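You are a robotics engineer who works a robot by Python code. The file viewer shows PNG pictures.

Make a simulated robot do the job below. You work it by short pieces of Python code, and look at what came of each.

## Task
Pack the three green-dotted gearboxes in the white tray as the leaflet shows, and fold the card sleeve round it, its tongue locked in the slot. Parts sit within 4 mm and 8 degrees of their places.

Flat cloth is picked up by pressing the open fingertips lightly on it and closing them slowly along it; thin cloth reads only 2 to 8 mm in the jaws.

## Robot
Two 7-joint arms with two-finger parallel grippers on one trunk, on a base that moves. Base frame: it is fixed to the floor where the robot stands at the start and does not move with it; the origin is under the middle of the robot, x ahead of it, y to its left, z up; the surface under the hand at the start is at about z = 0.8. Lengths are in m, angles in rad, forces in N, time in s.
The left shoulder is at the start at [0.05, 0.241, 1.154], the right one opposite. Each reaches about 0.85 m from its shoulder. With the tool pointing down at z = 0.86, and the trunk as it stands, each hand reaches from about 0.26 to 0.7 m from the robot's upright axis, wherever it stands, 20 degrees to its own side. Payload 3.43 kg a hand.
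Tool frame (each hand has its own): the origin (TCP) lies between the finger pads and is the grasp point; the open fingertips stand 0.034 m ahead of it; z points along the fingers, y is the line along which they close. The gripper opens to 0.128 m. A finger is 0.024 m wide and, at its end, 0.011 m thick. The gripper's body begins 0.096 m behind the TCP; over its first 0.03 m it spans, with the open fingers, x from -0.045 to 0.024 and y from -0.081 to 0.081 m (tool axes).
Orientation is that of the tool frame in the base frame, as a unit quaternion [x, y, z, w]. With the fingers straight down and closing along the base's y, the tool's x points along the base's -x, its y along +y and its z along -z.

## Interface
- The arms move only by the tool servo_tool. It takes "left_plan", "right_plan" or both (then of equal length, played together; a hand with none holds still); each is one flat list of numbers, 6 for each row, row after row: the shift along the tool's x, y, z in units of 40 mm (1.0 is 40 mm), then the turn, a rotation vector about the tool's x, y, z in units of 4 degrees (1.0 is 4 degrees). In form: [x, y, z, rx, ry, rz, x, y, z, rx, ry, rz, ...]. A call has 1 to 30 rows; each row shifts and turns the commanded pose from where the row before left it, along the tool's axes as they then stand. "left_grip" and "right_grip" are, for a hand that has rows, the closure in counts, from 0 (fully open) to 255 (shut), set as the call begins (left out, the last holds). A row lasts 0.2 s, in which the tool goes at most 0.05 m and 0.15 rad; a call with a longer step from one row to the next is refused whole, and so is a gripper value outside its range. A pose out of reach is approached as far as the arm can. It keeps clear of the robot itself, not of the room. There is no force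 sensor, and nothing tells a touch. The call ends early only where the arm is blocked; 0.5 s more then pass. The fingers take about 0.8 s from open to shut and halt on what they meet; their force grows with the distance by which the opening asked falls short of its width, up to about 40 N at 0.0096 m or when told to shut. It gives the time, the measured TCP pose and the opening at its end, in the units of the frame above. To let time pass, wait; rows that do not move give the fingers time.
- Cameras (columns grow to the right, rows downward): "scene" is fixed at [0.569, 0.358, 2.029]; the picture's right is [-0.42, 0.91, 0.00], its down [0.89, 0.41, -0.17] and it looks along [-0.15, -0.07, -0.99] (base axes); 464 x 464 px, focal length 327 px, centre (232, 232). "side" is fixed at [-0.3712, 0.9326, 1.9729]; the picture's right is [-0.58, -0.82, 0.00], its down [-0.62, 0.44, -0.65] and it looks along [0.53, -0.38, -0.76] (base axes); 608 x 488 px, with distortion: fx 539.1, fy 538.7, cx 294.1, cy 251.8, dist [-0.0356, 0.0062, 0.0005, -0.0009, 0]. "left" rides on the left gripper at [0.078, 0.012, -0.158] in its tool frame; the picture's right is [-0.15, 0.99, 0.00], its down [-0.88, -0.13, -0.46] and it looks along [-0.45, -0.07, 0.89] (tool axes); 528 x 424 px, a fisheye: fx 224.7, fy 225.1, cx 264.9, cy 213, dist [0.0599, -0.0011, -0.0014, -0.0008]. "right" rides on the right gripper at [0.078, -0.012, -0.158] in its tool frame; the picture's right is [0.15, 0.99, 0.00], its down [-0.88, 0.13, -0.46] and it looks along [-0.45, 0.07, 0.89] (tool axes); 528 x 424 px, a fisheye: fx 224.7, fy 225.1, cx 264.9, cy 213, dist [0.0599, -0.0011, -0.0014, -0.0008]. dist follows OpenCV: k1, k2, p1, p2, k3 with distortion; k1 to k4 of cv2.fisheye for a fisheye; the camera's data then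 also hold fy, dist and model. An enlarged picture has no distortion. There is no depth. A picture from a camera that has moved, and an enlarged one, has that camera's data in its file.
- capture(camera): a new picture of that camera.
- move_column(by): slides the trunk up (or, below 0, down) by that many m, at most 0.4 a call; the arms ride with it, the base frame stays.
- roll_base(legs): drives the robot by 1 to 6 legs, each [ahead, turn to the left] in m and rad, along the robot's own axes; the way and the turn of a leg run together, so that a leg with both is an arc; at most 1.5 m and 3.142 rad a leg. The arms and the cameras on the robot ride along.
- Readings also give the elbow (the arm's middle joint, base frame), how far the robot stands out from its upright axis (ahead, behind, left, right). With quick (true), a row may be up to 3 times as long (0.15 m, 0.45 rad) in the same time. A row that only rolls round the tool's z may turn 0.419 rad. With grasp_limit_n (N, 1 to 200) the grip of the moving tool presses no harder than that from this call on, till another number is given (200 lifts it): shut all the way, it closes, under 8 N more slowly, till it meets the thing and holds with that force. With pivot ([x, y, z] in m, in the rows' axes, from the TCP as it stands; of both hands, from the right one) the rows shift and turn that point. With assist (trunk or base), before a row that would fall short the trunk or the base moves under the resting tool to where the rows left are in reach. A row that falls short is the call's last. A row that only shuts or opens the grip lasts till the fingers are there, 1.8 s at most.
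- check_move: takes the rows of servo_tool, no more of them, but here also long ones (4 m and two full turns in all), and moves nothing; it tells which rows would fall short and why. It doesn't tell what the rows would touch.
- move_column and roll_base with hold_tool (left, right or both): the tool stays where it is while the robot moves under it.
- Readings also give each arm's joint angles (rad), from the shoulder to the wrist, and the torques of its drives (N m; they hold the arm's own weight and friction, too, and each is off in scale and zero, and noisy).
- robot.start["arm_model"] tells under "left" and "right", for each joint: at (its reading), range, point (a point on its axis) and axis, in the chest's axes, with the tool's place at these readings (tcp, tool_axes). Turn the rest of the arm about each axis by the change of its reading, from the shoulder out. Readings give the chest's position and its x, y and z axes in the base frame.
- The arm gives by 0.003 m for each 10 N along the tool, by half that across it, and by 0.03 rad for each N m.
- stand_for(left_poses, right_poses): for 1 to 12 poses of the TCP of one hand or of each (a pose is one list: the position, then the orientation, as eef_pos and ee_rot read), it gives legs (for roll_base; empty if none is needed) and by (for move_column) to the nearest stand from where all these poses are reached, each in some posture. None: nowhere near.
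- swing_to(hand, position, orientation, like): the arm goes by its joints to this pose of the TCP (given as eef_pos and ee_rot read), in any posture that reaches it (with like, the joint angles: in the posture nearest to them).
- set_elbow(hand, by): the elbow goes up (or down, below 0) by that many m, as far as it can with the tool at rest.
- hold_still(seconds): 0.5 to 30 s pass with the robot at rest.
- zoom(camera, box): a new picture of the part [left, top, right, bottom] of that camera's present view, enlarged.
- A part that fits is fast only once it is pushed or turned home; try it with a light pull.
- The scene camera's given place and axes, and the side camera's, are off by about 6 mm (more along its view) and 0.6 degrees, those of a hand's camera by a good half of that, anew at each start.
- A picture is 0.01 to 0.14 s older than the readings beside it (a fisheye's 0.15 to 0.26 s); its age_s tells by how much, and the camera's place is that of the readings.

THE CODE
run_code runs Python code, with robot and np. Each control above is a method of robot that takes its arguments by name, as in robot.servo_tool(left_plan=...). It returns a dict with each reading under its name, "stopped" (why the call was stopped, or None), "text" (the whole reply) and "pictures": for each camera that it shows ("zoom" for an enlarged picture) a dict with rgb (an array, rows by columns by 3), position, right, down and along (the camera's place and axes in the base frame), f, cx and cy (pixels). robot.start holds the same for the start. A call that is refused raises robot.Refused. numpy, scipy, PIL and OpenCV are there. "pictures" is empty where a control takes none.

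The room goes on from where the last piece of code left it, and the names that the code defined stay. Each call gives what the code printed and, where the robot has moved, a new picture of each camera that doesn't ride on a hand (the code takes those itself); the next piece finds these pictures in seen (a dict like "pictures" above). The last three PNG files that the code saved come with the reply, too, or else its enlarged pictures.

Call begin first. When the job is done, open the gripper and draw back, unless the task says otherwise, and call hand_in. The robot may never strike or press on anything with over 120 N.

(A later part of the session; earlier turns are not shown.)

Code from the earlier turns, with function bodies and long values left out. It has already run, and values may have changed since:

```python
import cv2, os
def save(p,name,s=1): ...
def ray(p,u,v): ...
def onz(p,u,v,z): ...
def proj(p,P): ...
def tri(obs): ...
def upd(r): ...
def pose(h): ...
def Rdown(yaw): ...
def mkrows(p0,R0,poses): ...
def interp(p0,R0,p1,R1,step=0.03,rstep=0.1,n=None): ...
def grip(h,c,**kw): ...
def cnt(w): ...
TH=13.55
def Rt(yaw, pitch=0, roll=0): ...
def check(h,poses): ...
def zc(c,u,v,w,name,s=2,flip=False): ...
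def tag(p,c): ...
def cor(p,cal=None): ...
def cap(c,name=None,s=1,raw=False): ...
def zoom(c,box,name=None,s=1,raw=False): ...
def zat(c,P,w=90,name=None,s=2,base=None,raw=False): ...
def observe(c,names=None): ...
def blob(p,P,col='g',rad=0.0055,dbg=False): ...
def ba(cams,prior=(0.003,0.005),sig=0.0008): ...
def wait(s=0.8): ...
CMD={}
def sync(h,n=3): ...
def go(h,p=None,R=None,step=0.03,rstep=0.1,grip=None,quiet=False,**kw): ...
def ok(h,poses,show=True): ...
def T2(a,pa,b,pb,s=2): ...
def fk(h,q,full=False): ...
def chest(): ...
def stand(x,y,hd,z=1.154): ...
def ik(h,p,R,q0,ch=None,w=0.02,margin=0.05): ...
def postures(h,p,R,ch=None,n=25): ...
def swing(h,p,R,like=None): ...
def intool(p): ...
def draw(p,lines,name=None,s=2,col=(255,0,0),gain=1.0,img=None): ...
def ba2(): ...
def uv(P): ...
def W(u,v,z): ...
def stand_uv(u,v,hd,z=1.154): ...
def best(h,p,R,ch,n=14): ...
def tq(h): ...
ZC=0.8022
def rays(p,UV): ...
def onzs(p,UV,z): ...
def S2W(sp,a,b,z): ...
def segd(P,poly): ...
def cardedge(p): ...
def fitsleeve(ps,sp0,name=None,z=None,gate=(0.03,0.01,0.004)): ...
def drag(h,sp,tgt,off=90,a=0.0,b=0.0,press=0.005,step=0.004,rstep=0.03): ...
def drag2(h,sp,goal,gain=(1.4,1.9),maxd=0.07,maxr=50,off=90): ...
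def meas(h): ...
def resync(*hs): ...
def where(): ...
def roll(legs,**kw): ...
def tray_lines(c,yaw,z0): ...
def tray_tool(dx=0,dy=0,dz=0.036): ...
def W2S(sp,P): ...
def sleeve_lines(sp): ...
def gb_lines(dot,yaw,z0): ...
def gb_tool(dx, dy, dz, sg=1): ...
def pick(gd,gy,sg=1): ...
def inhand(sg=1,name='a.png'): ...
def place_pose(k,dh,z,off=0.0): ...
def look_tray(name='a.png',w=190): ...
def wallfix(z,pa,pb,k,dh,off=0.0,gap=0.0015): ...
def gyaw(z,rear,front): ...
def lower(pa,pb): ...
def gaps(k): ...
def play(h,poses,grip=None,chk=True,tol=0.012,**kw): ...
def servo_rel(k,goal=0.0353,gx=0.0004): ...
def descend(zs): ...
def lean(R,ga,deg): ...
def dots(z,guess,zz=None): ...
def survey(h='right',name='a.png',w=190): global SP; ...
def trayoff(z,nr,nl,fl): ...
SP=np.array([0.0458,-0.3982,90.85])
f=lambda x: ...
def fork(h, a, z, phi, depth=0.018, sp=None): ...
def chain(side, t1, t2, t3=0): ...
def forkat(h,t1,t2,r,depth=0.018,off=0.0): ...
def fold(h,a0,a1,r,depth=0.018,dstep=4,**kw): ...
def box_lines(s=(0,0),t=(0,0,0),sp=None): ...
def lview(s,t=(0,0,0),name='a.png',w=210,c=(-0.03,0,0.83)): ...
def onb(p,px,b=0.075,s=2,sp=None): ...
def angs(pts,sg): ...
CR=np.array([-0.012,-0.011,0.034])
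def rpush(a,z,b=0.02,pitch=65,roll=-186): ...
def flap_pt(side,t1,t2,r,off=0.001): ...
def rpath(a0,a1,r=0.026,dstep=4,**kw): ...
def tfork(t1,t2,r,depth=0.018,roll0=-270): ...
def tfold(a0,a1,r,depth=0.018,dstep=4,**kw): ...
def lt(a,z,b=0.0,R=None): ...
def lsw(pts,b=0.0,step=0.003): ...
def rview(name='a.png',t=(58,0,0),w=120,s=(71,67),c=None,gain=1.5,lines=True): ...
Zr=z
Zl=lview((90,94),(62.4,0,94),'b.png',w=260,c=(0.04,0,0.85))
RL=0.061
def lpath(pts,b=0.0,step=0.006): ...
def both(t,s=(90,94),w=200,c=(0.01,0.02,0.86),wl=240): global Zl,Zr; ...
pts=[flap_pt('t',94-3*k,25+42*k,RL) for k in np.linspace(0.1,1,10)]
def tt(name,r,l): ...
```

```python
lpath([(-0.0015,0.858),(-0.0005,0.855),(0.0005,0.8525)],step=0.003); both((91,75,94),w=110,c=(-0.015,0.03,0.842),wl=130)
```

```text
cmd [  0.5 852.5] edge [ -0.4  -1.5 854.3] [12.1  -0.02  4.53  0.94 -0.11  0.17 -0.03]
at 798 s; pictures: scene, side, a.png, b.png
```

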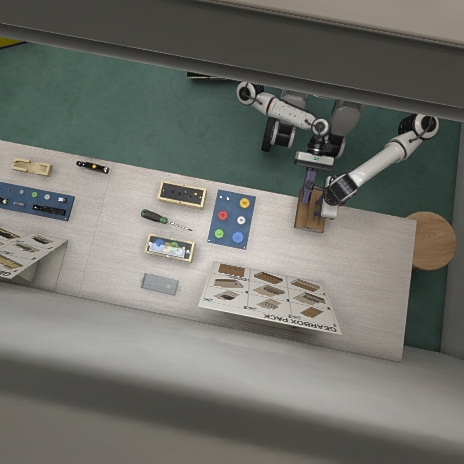

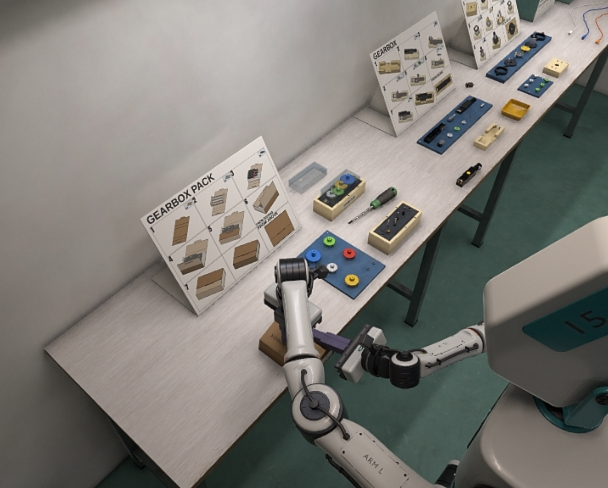

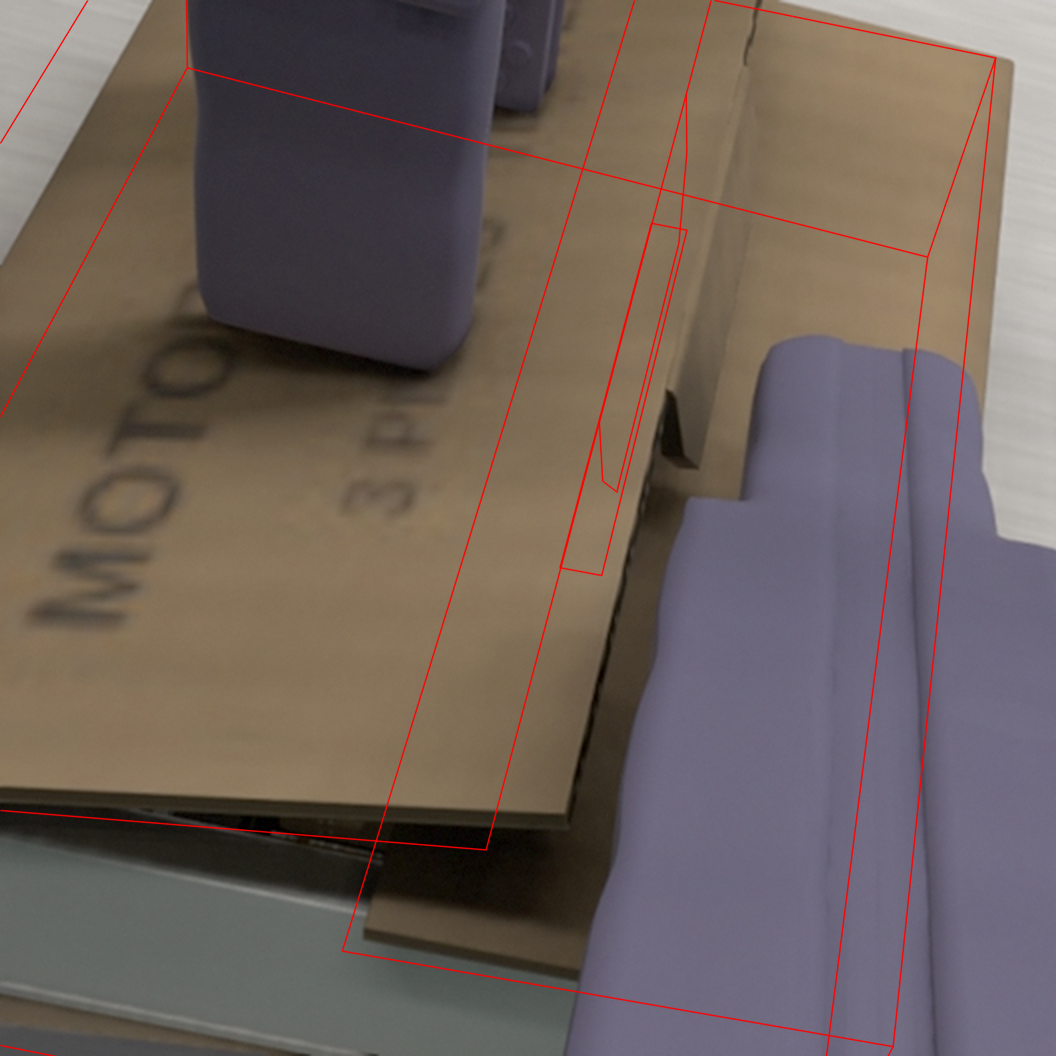

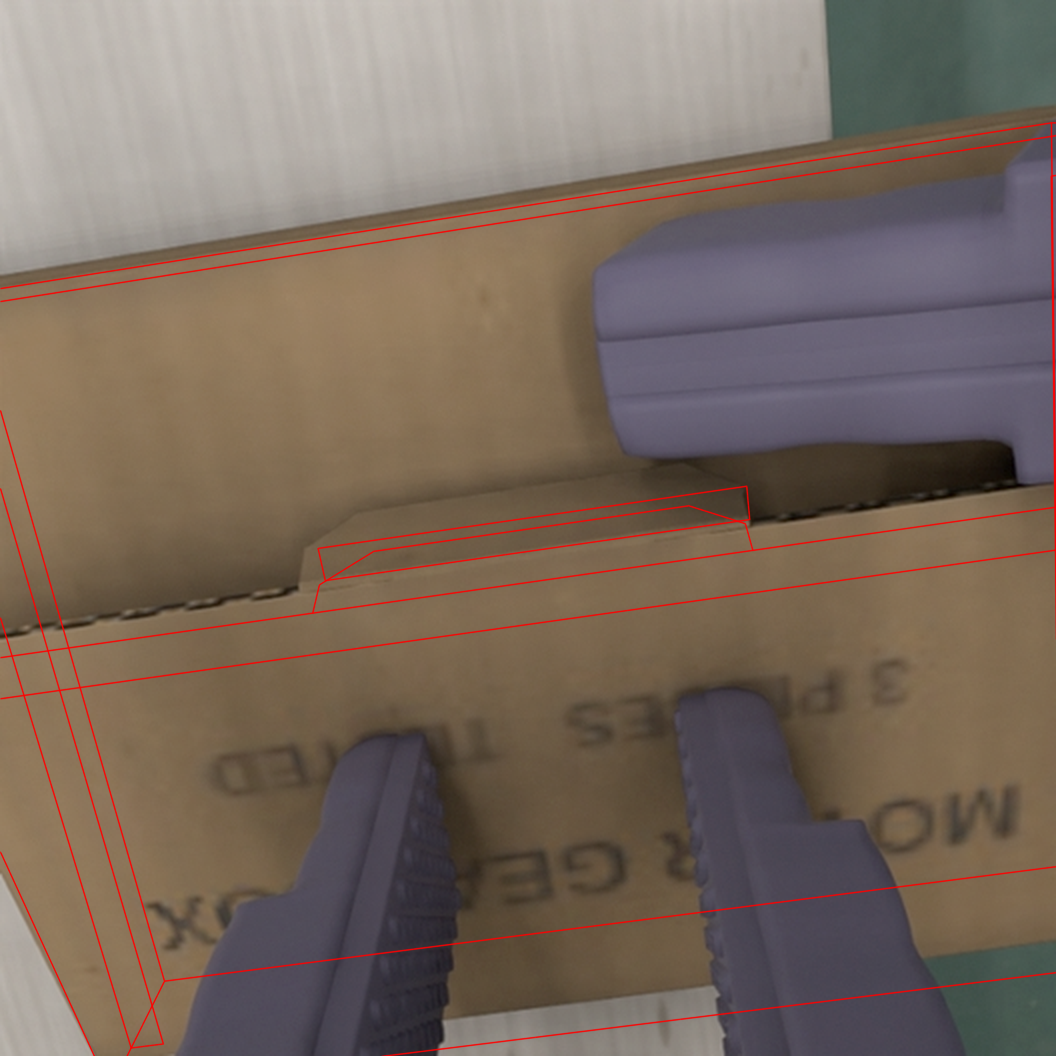

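```python
tt('tip near',(697,467),(686,463))
for n,px,b in [('H5',(570,820),.0735),('slotflap end',(363,935),.0735)]: print(n,np.round(onb(Zr,px,b)*1e3,1))
go('right',*rpush(-0.0345,0.832),step=0.003)
go('right',*rpush(-0.0395,0.832),step=0.0015); wait()
print(W2S(SP,pose('right')[0]+pose('right')[1].apply(CR)),tq('right'))
def both2(w=110,c=(-0.02,0.03,0.842),wl=130,gain=1.5):
    global Zr,Zl
    Zr=zat('right',S2W(SP,*c),w); draw(Zr,[],'a.png',gain=gain)
    Zl=zat('left',S2W(SP,c[0],0,c[2]),wl); draw(Zl,[],'b.png',gain=gain)
both2()
```

```text
tip near [-26.5  20.  846. ] miss [-0.8  0.2 -0.1]
H5 [-22.8 859.6]
slotflap end [ -7.5 834.8]
right at [0.1511 0.4774 0.861 ] err mm [-0.6  2.8  2.8] rot deg [ 0.3  -0.8   0.11] w 0.0
right at [0.1521 0.4719 0.8612] err mm [-0.9  2.2  3. ] rot deg [ 0.25 -0.66 -0.06] w 0.0
[-0.0375  0.0197  0.8354] [ 5.33 -0.79  3.88  0.42  0.91 -0.52  0.08]
at 800 s; pictures: scene, side, a.png, b.png
```

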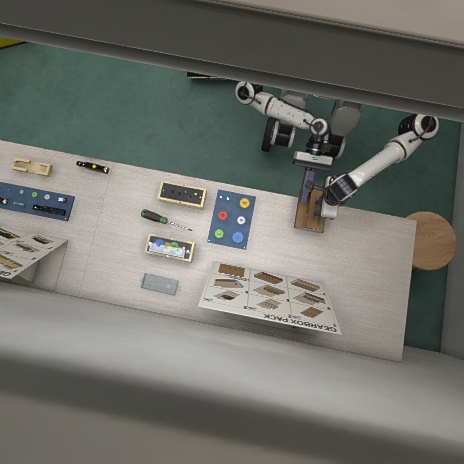

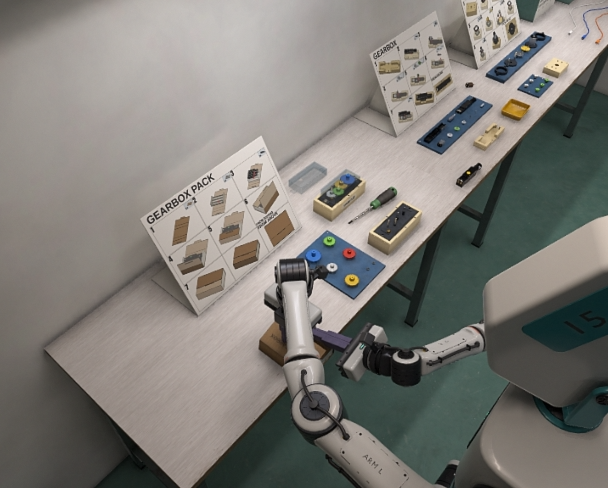

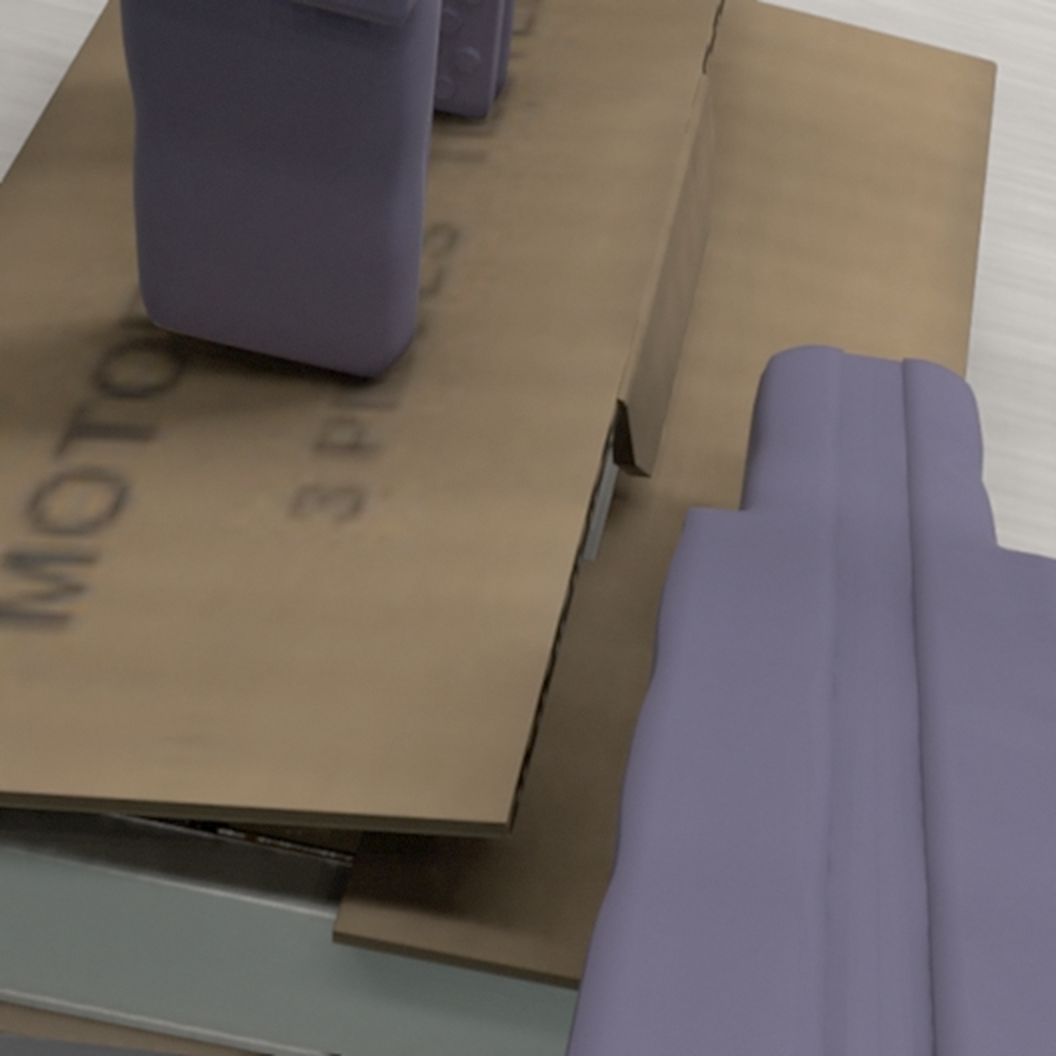

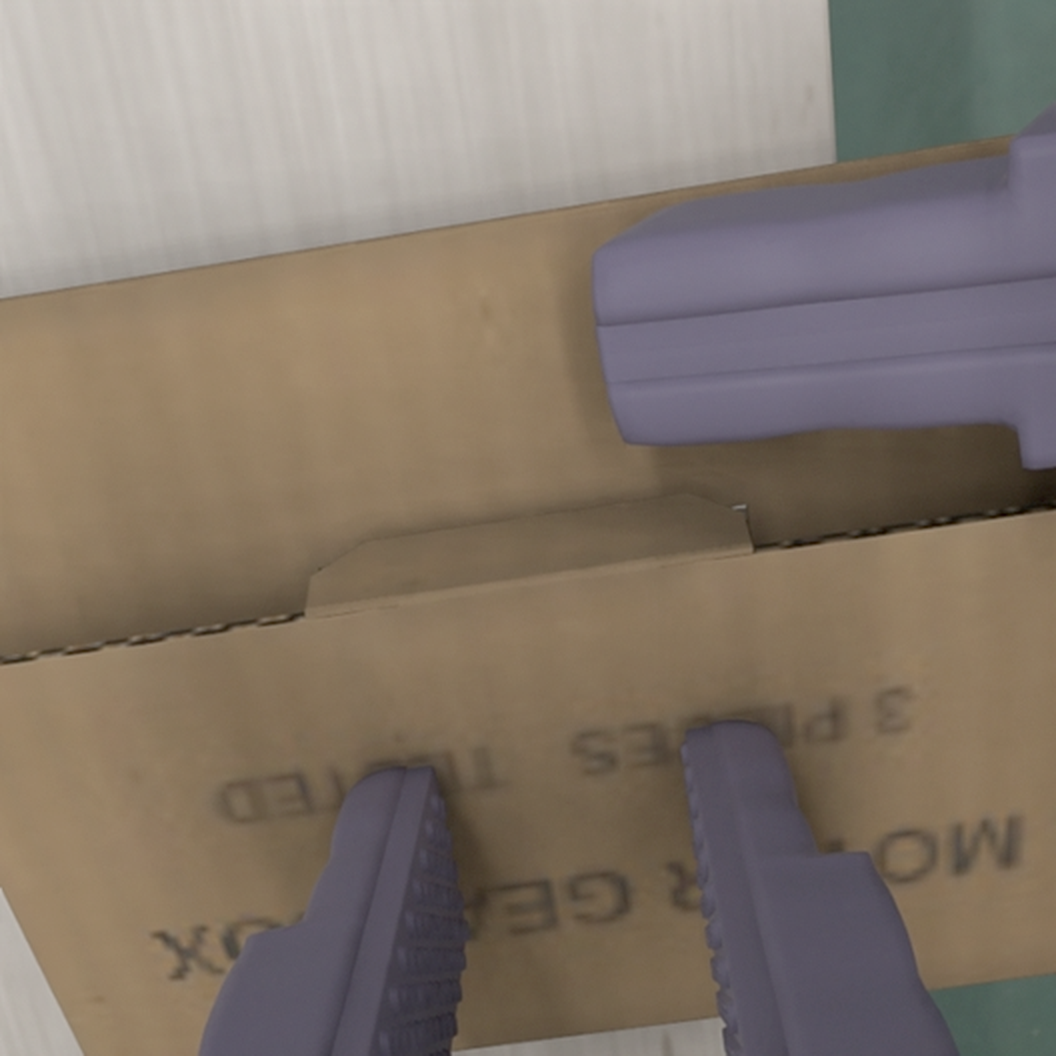

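```python
tt('tip near',(650,474),(686,492)); tt('slot outer',(596,561),(746,505)); tt('root',(620,400),(753,552))
for n,px,b in [('H5',(512,828),.0735),('slotflap end',(334,937),.0735),('slot outer',(596,561),.0265),('tip',(650,474),.019)]: print(n,np.round(onb(Zr,px,b)*1e3,1))
z=zat('right',S2W(SP,0.0,0.06,0.83),190); draw(z,[],'c.png',gain=1.6); Zw=z
```

```text
tip near [-27.7  19.4 843.2] miss [-0.2  0.  -0. ]
slot outer [-24.2  26.9 836.8] miss [-0.7  0.1 -0.1]
root [-23.3  25.6 858.9] miss [-0.7  0.1 -0.2]
H5 [-23.9 857.3]
slotflap end [-10.3 833.8]
slot outer [-24.5 836.2]
tip [-27.8 842.8]
at 800 s; pictures: c.png
```

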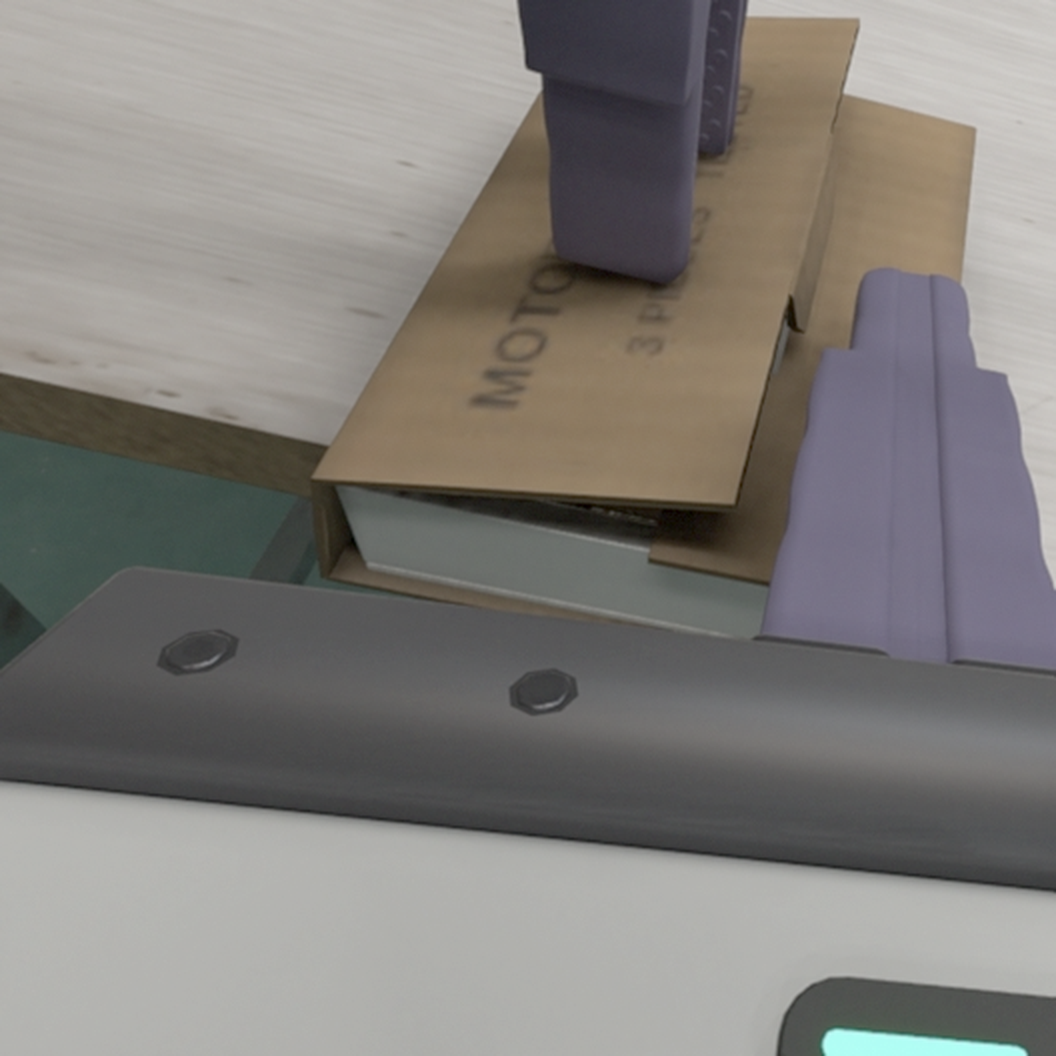

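```python
Z0=Zr; wait(4); both2()
a=Z0['rgb'].astype(float).mean(2); b=Zr['rgb'].astype(float).mean(2)
def shift(a,b,box):
    x0,y0,x1,y1=[v//2 for v in box]; T=a[y0:y1,x0:x1].astype(np.float32); S=b[max(y0-15,0):y1+15,max(x0-15,0):x1+15].astype(np.float32)
    r=cv2.matchTemplate(S,T,cv2.TM_CCOEFF_NORMED); iy,ix=np.unravel_index(r.argmax(),r.shape); return (ix-min(15,x0))*2,(iy-min(15,y0))*2,round(float(r.max()),2)
print('finger',shift(a,b,(660,460,780,560)),'flap end',shift(a,b,(300,890,380,970)),'H5',shift(a,b,(470,790,550,860)),'lf',shift(a,b,(320,320,440,400)))
go('right',*rpush(-0.0395,0.828),step=0.002)
go('right',*rpush(-0.0445,0.828),step=0.0015); wait()
print(W2S(SP,pose('right')[0]+pose('right')[1].apply(CR)),tq('right'))
both2()
```

```text
finger (np.int64(0), np.int64(0), 0.99) flap end (np.int64(0), np.int64(0), 1.0) H5 (np.int64(0), np.int64(0), 1.0) lf (np.int64(0), np.int64(0), 1.0)
right at [0.1525 0.4715 0.8609] err mm [-0.5  1.8  6.7] rot deg [ 0.39 -1.16 -0.14] w 0.0
right at [0.1546 0.4675 0.861 ] err mm [0.4 2.6 6.8] rot deg [ 0.54 -1.35  0.11] w 0.0
[-0.0422  0.0183  0.8353] [ 2.85 -0.41  2.01 -0.78  1.94 -0.76  0.02]
at 807 s; pictures: scene, side, a.png, b.png
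```

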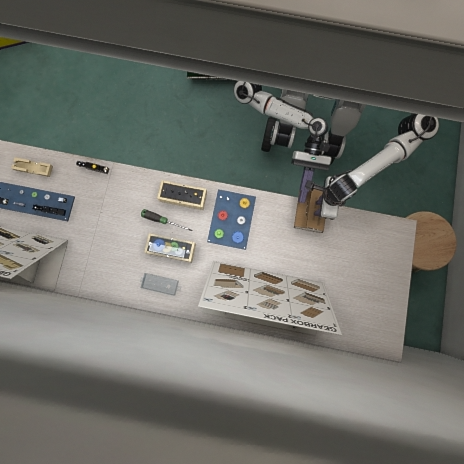

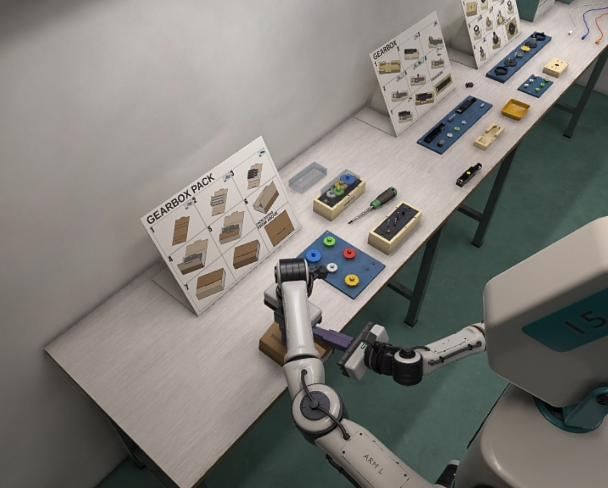

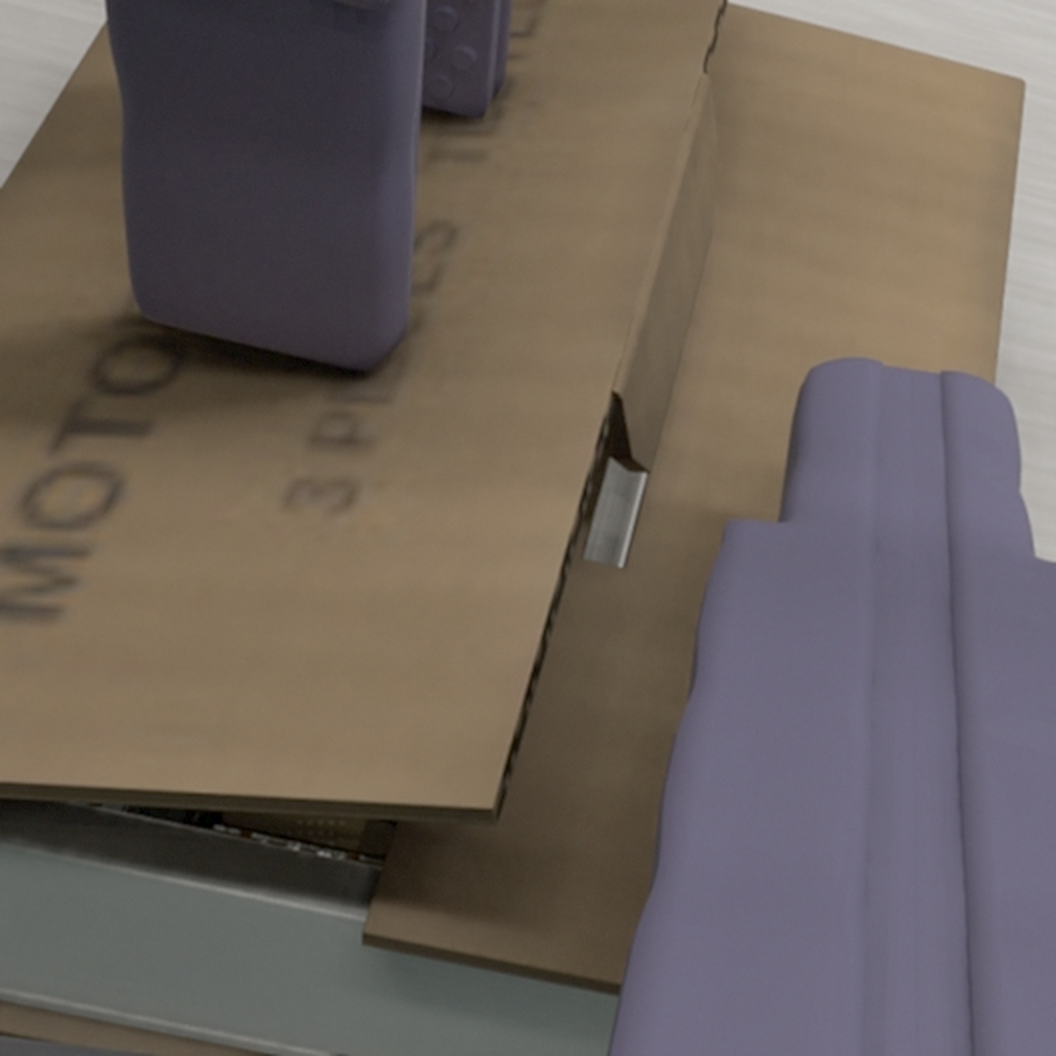

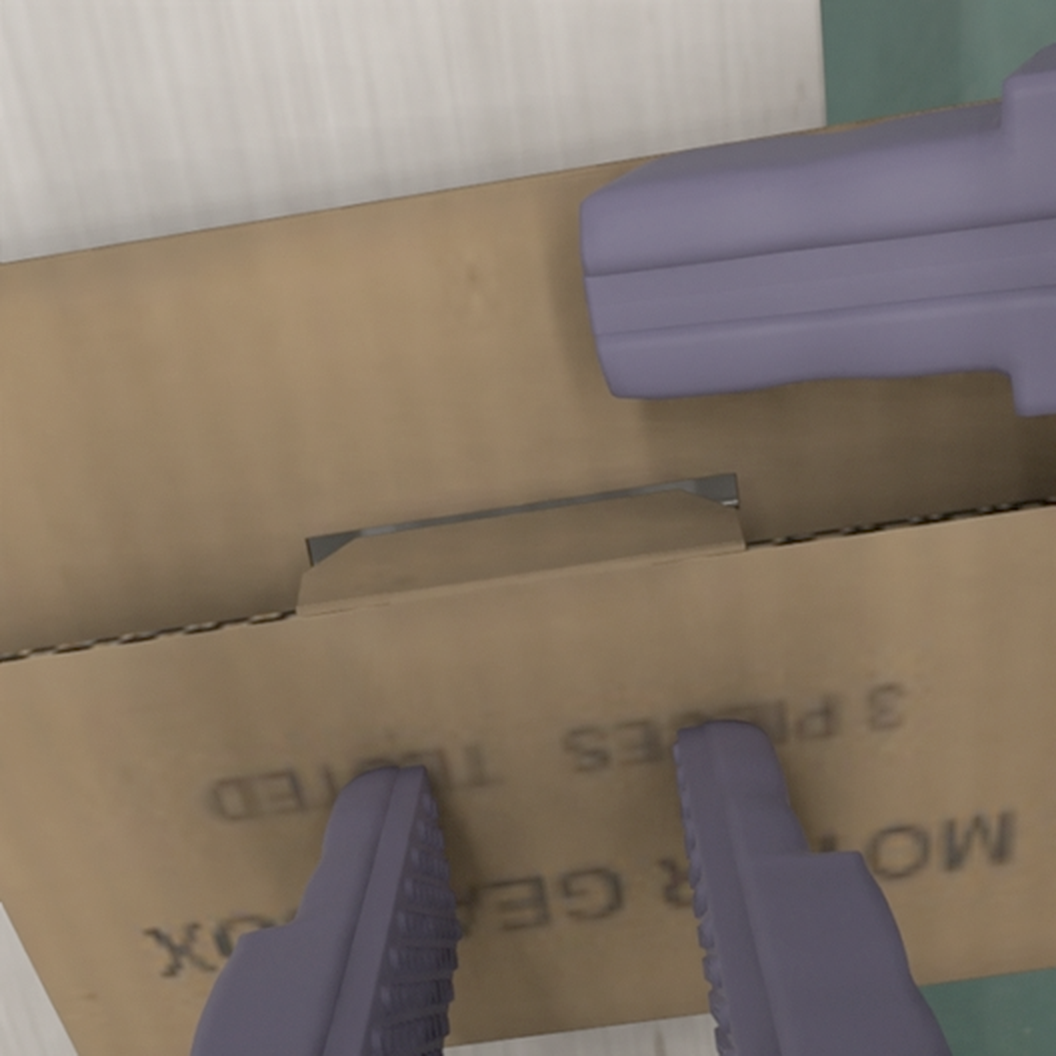

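```python
tt('tip near',(648,471),(678,489)); tt('slot outer',(624,568),(736,475))
go('right',*rpush(-0.046,0.828),step=0.0015); wait(0.5)
lpath([(-0.0003,0.850),(-0.001,0.847)],step=0.002)
print(W2S(SP,pose('right')[0]+pose('right')[1].apply(CR)),tq('right'))
both2()
```

```text
tip near [-27.3  19.2 842.8] miss [ 0.4 -0.1  0.1]
slot outer [-26.9  26.9 836.1] miss [-0.  0. -0.]
right at [0.1529 0.4657 0.8606] err mm [-1.7  2.3  6.4] rot deg [ 0.41 -1.32 -0.13] w 0.0
cmd [ -1. 847.] edge [ -3.2  -0.9 847.7] [12.46  0.47  4.68  1.08 -0.17  0.13 -0.08]
[-0.0432  0.0203  0.835 ] [ 2.81 -0.3   2.42 -1.03  2.08 -0.5   0.02]
at 810 s; pictures: scene, side, a.png, b.png
```

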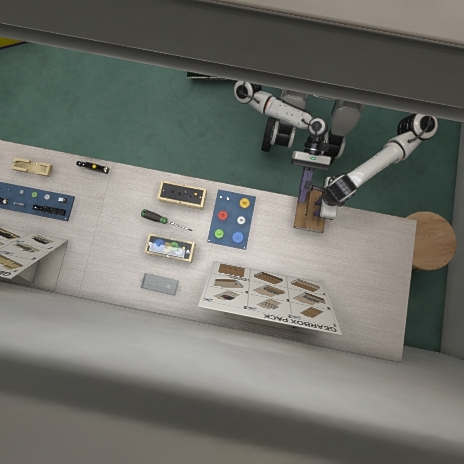

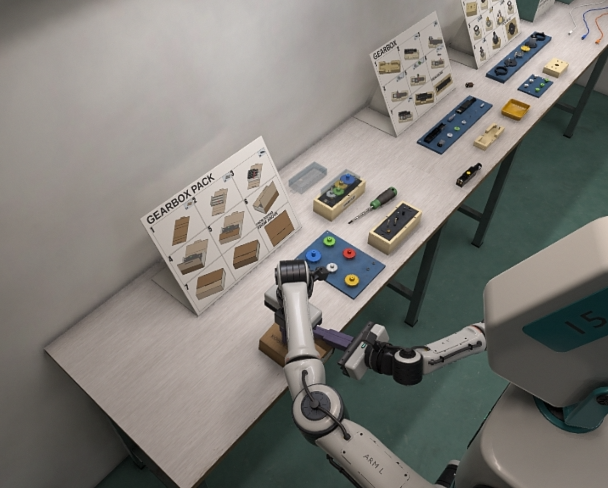

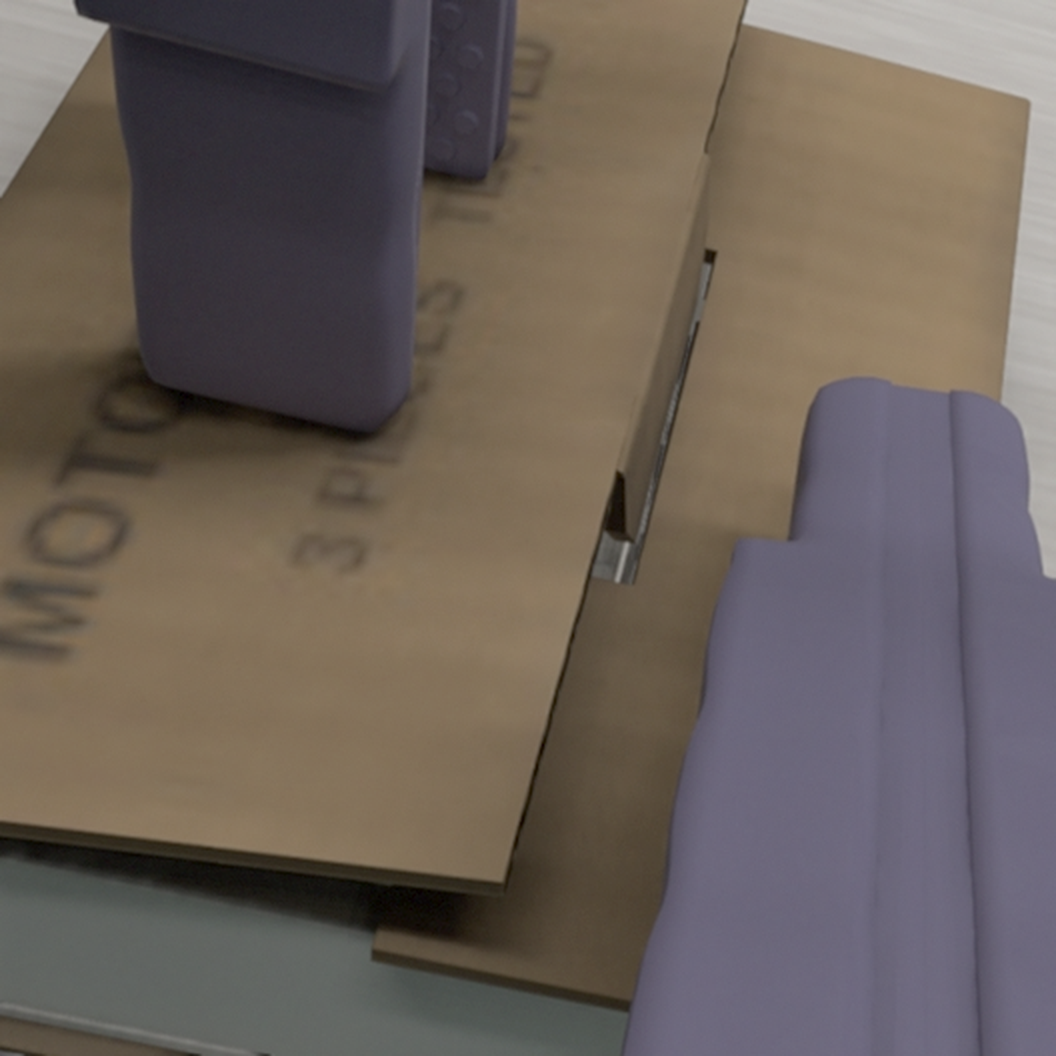

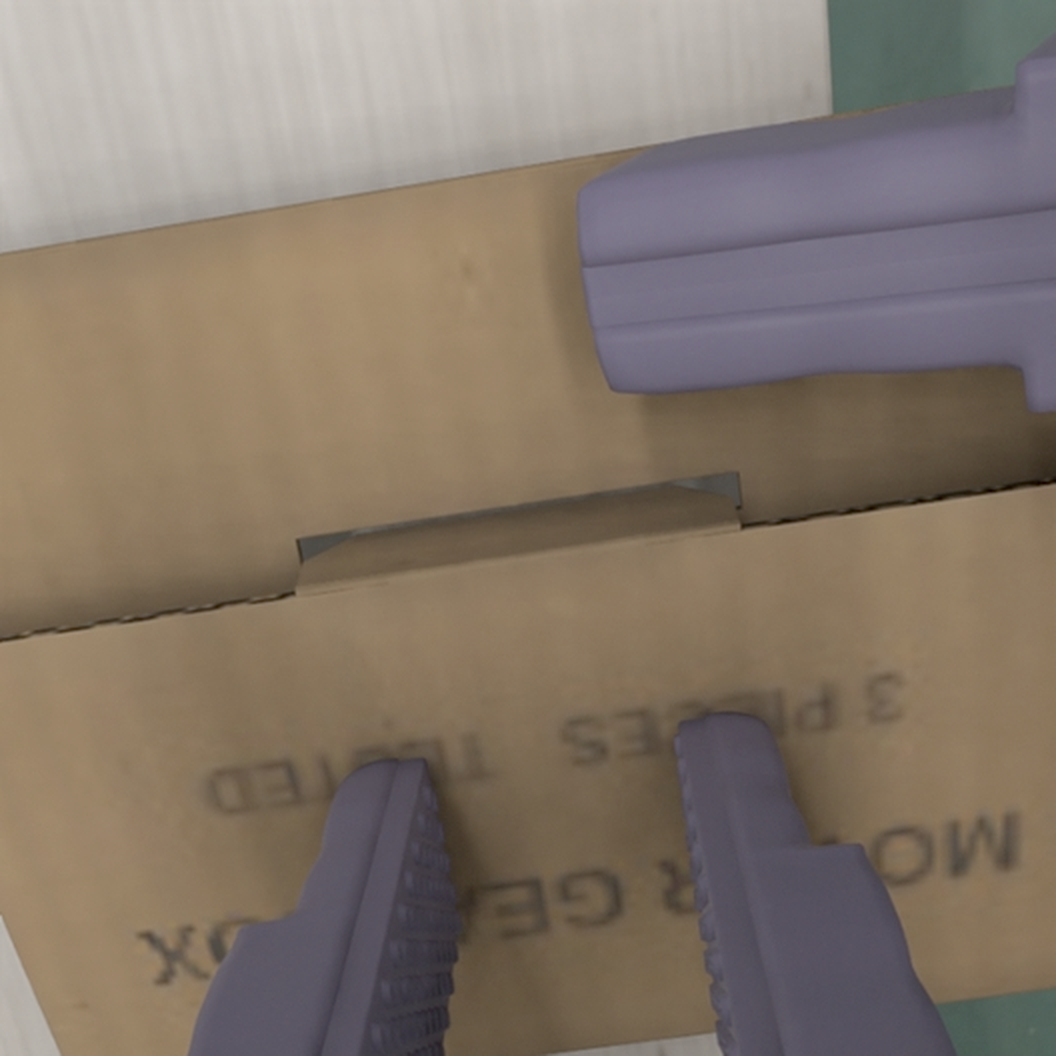

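```python
lpath([(-0.001,0.8435)],step=0.0015)
both2()
```

```text
cmd [ -1.  843.5] edge [ -2.8  -0.5 842.5] [12.32  0.49  4.84  0.99 -0.17  0.18  0.  ]
at 811 s; pictures: scene, side, a.png, b.png
```

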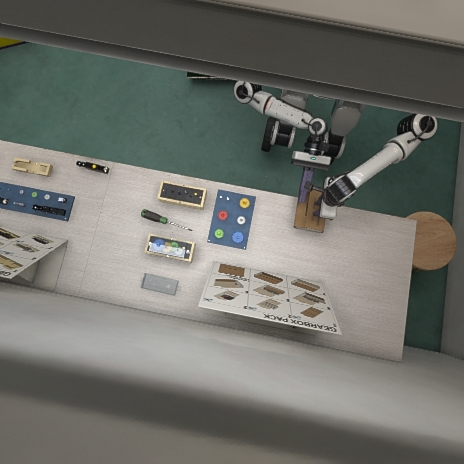

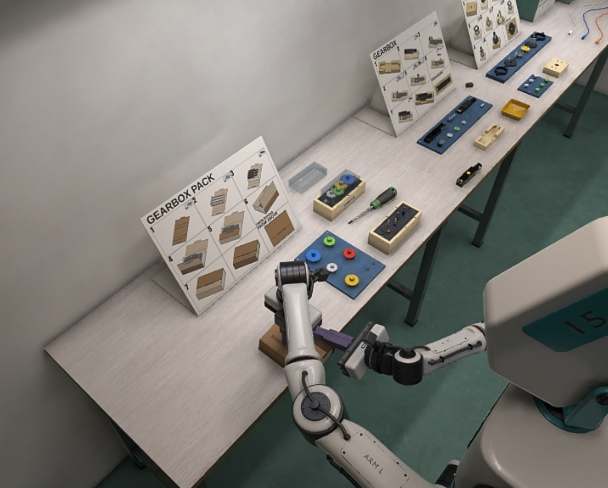

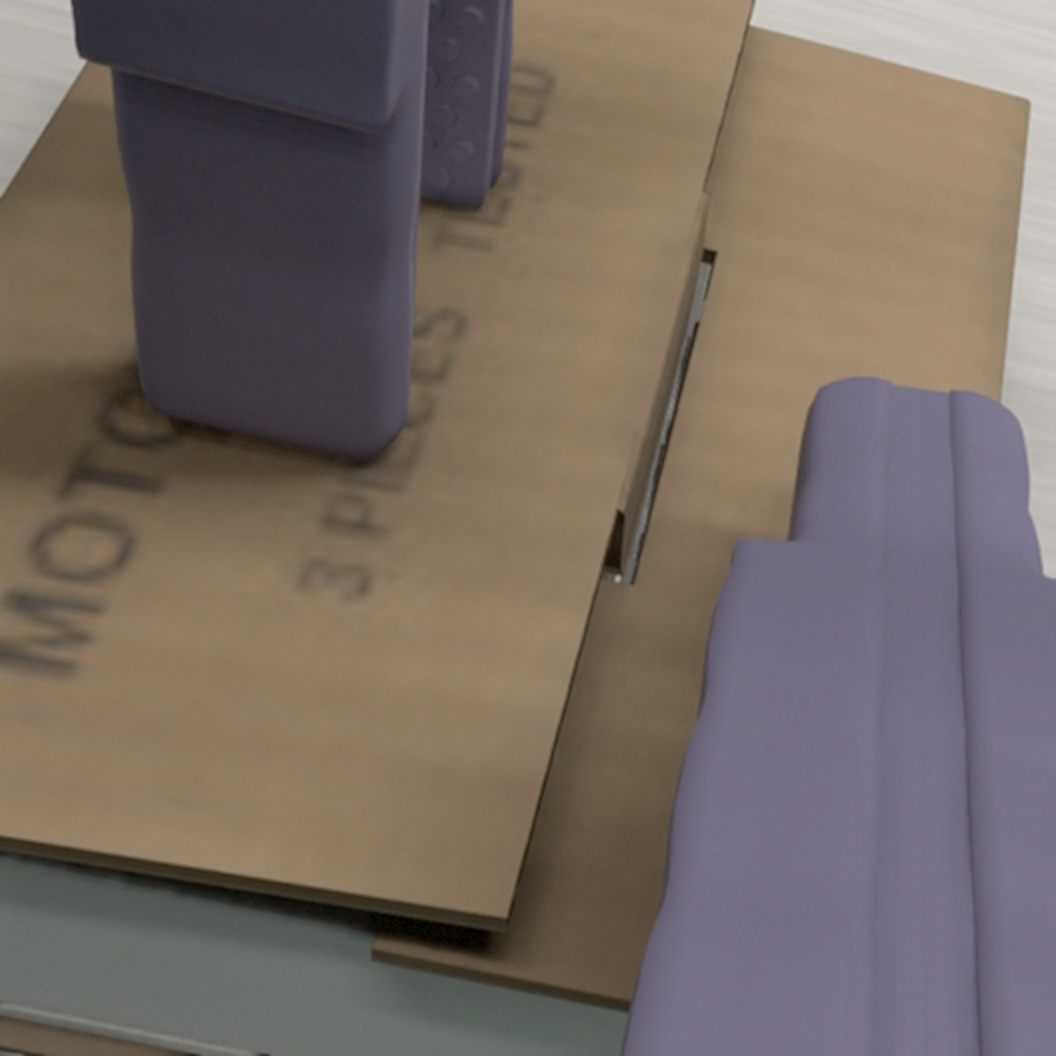

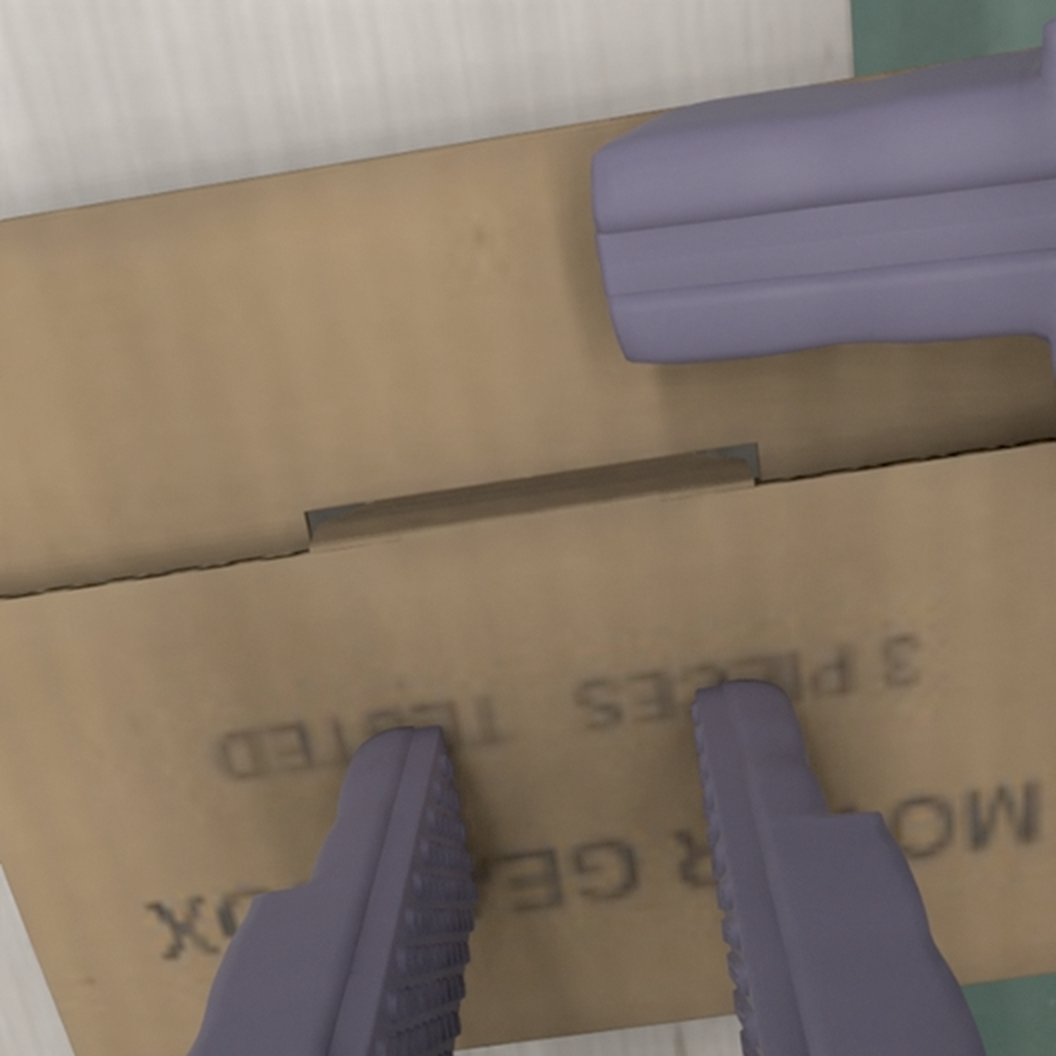

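```python
lpath([(-0.001,0.8375)],step=0.0015)
both2()
```

```text
cmd [ -1.  837.5] edge [ -2.7  -0.4 840. ] [11.22 -0.48  4.09  1.05 -0.16 -0.28 -0.02]
at 813 s; pictures: scene, side, a.png, b.png
```

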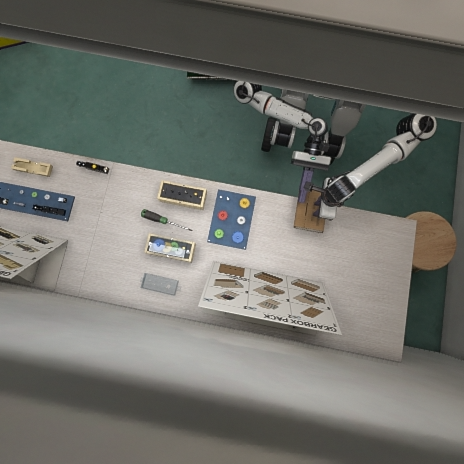

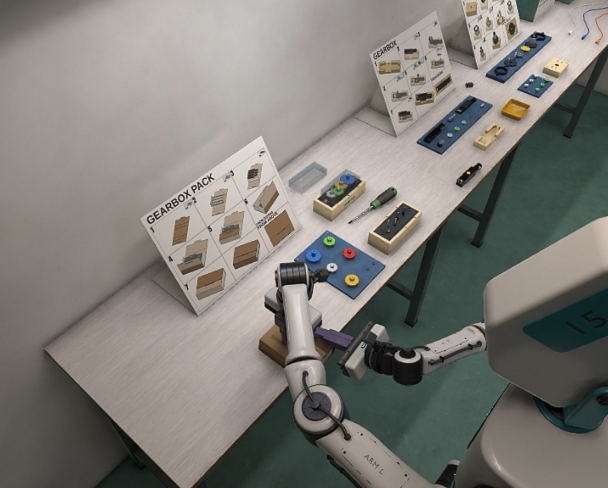

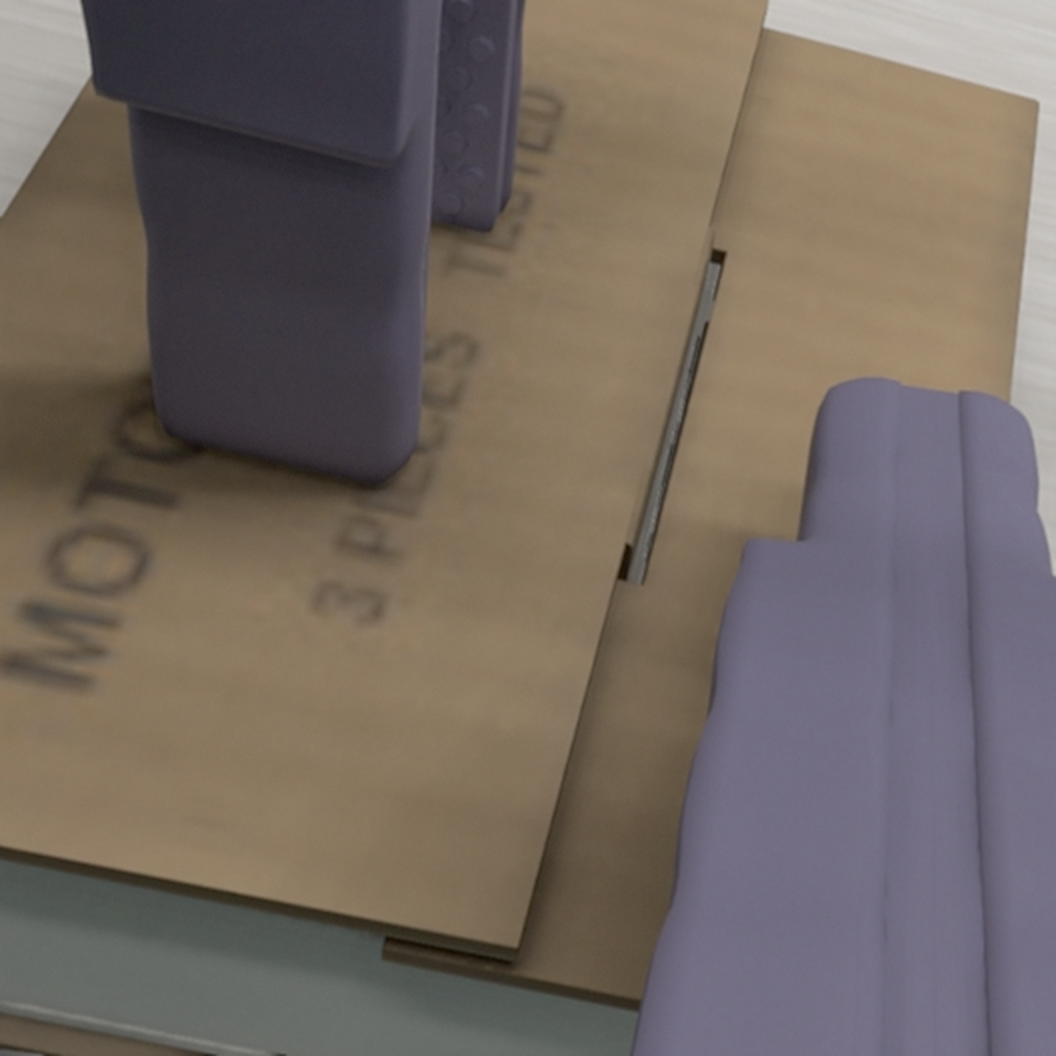

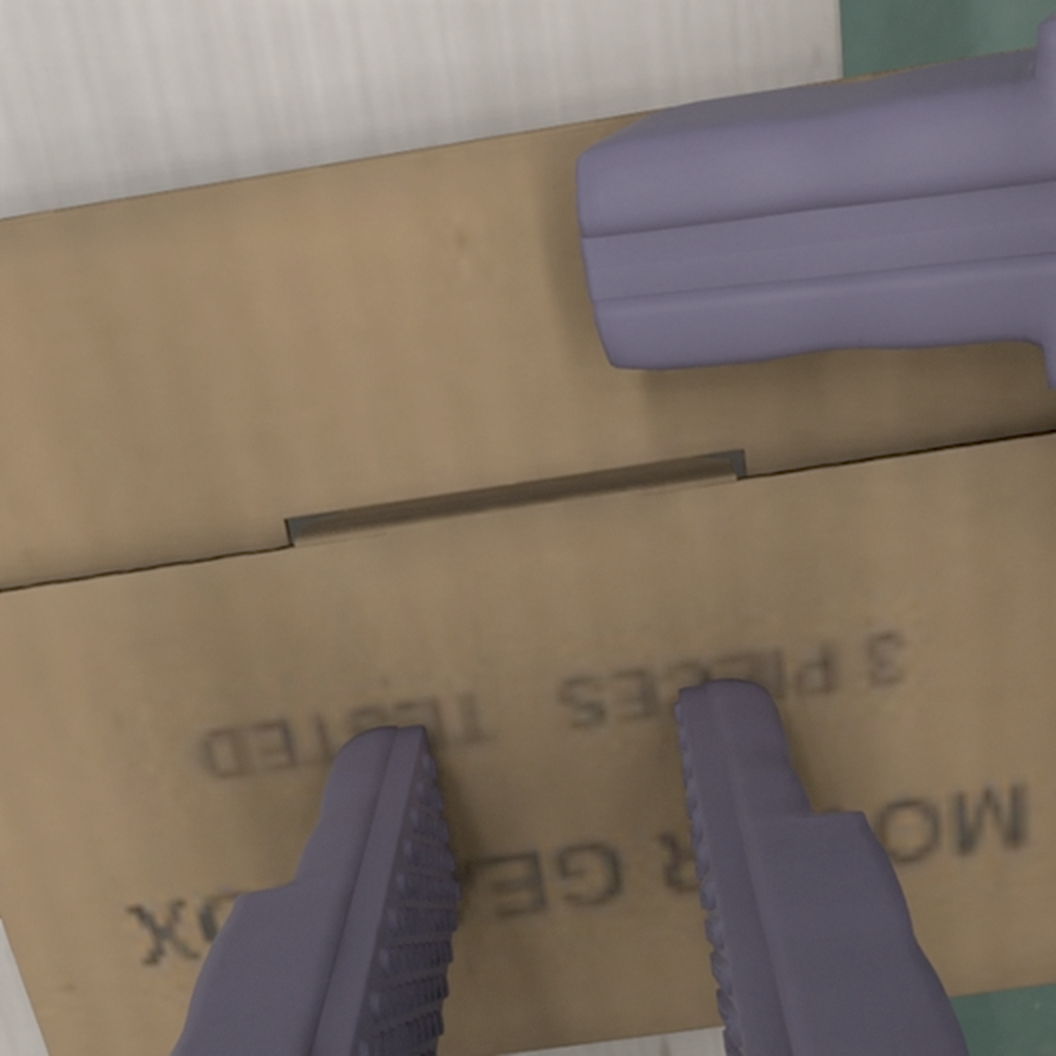

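```python
lpath([(-0.001,0.831)],step=0.002); wait(1.5)
z=zat('right',S2W(SP,-0.02,0.03,0.842),110); draw(z,[],'c.png',gain=1.5)
go('right',*rpush(-0.0445,0.834),step=0.002)
go('right',*rpush(-0.0435,0.850),step=0.004)
go('right',*rpush(-0.03,0.865,b=0.11),step=0.02); wait()
print(tq('left'),W2S(SP,pose('left')[0]))
Zr=zat('right',S2W(SP,0.0,0.06,0.825),150); draw(Zr,[],'a.png',gain=1.6)
Zl=zat('left',S2W(SP,-0.01,0,0.835),200); draw(Zl,[],'b.png',gain=1.4)
```

```text
cmd [ -1. 831.] edge [ -1.4  -0.9 838.2] [ 7.64 -1.57  2.45  0.62  0.31 -0.39  0.01]
right at [0.1528 0.4656 0.8611] err mm [-1.4  0.7  0.9] rot deg [ 0.09 -0.68 -0.03] w 0.0
right at [0.1533 0.4672 0.8746] err mm [-0.7  1.4 -1.6] rot deg [-0.14 -0.2  -0.01] w 0.0
right at [0.063  0.4573 0.8906] err mm [-0.5  0.8 -0.6] rot deg [-0.08 -0.2  -0.1 ] w 0.0
[ 7.07 -0.93  2.34  0.51  0.21 -0.67 -0.03] [ 0.0103 -0.0008  0.8723]
at 822 s; pictures: scene, side, c.png, a.png, b.png
```

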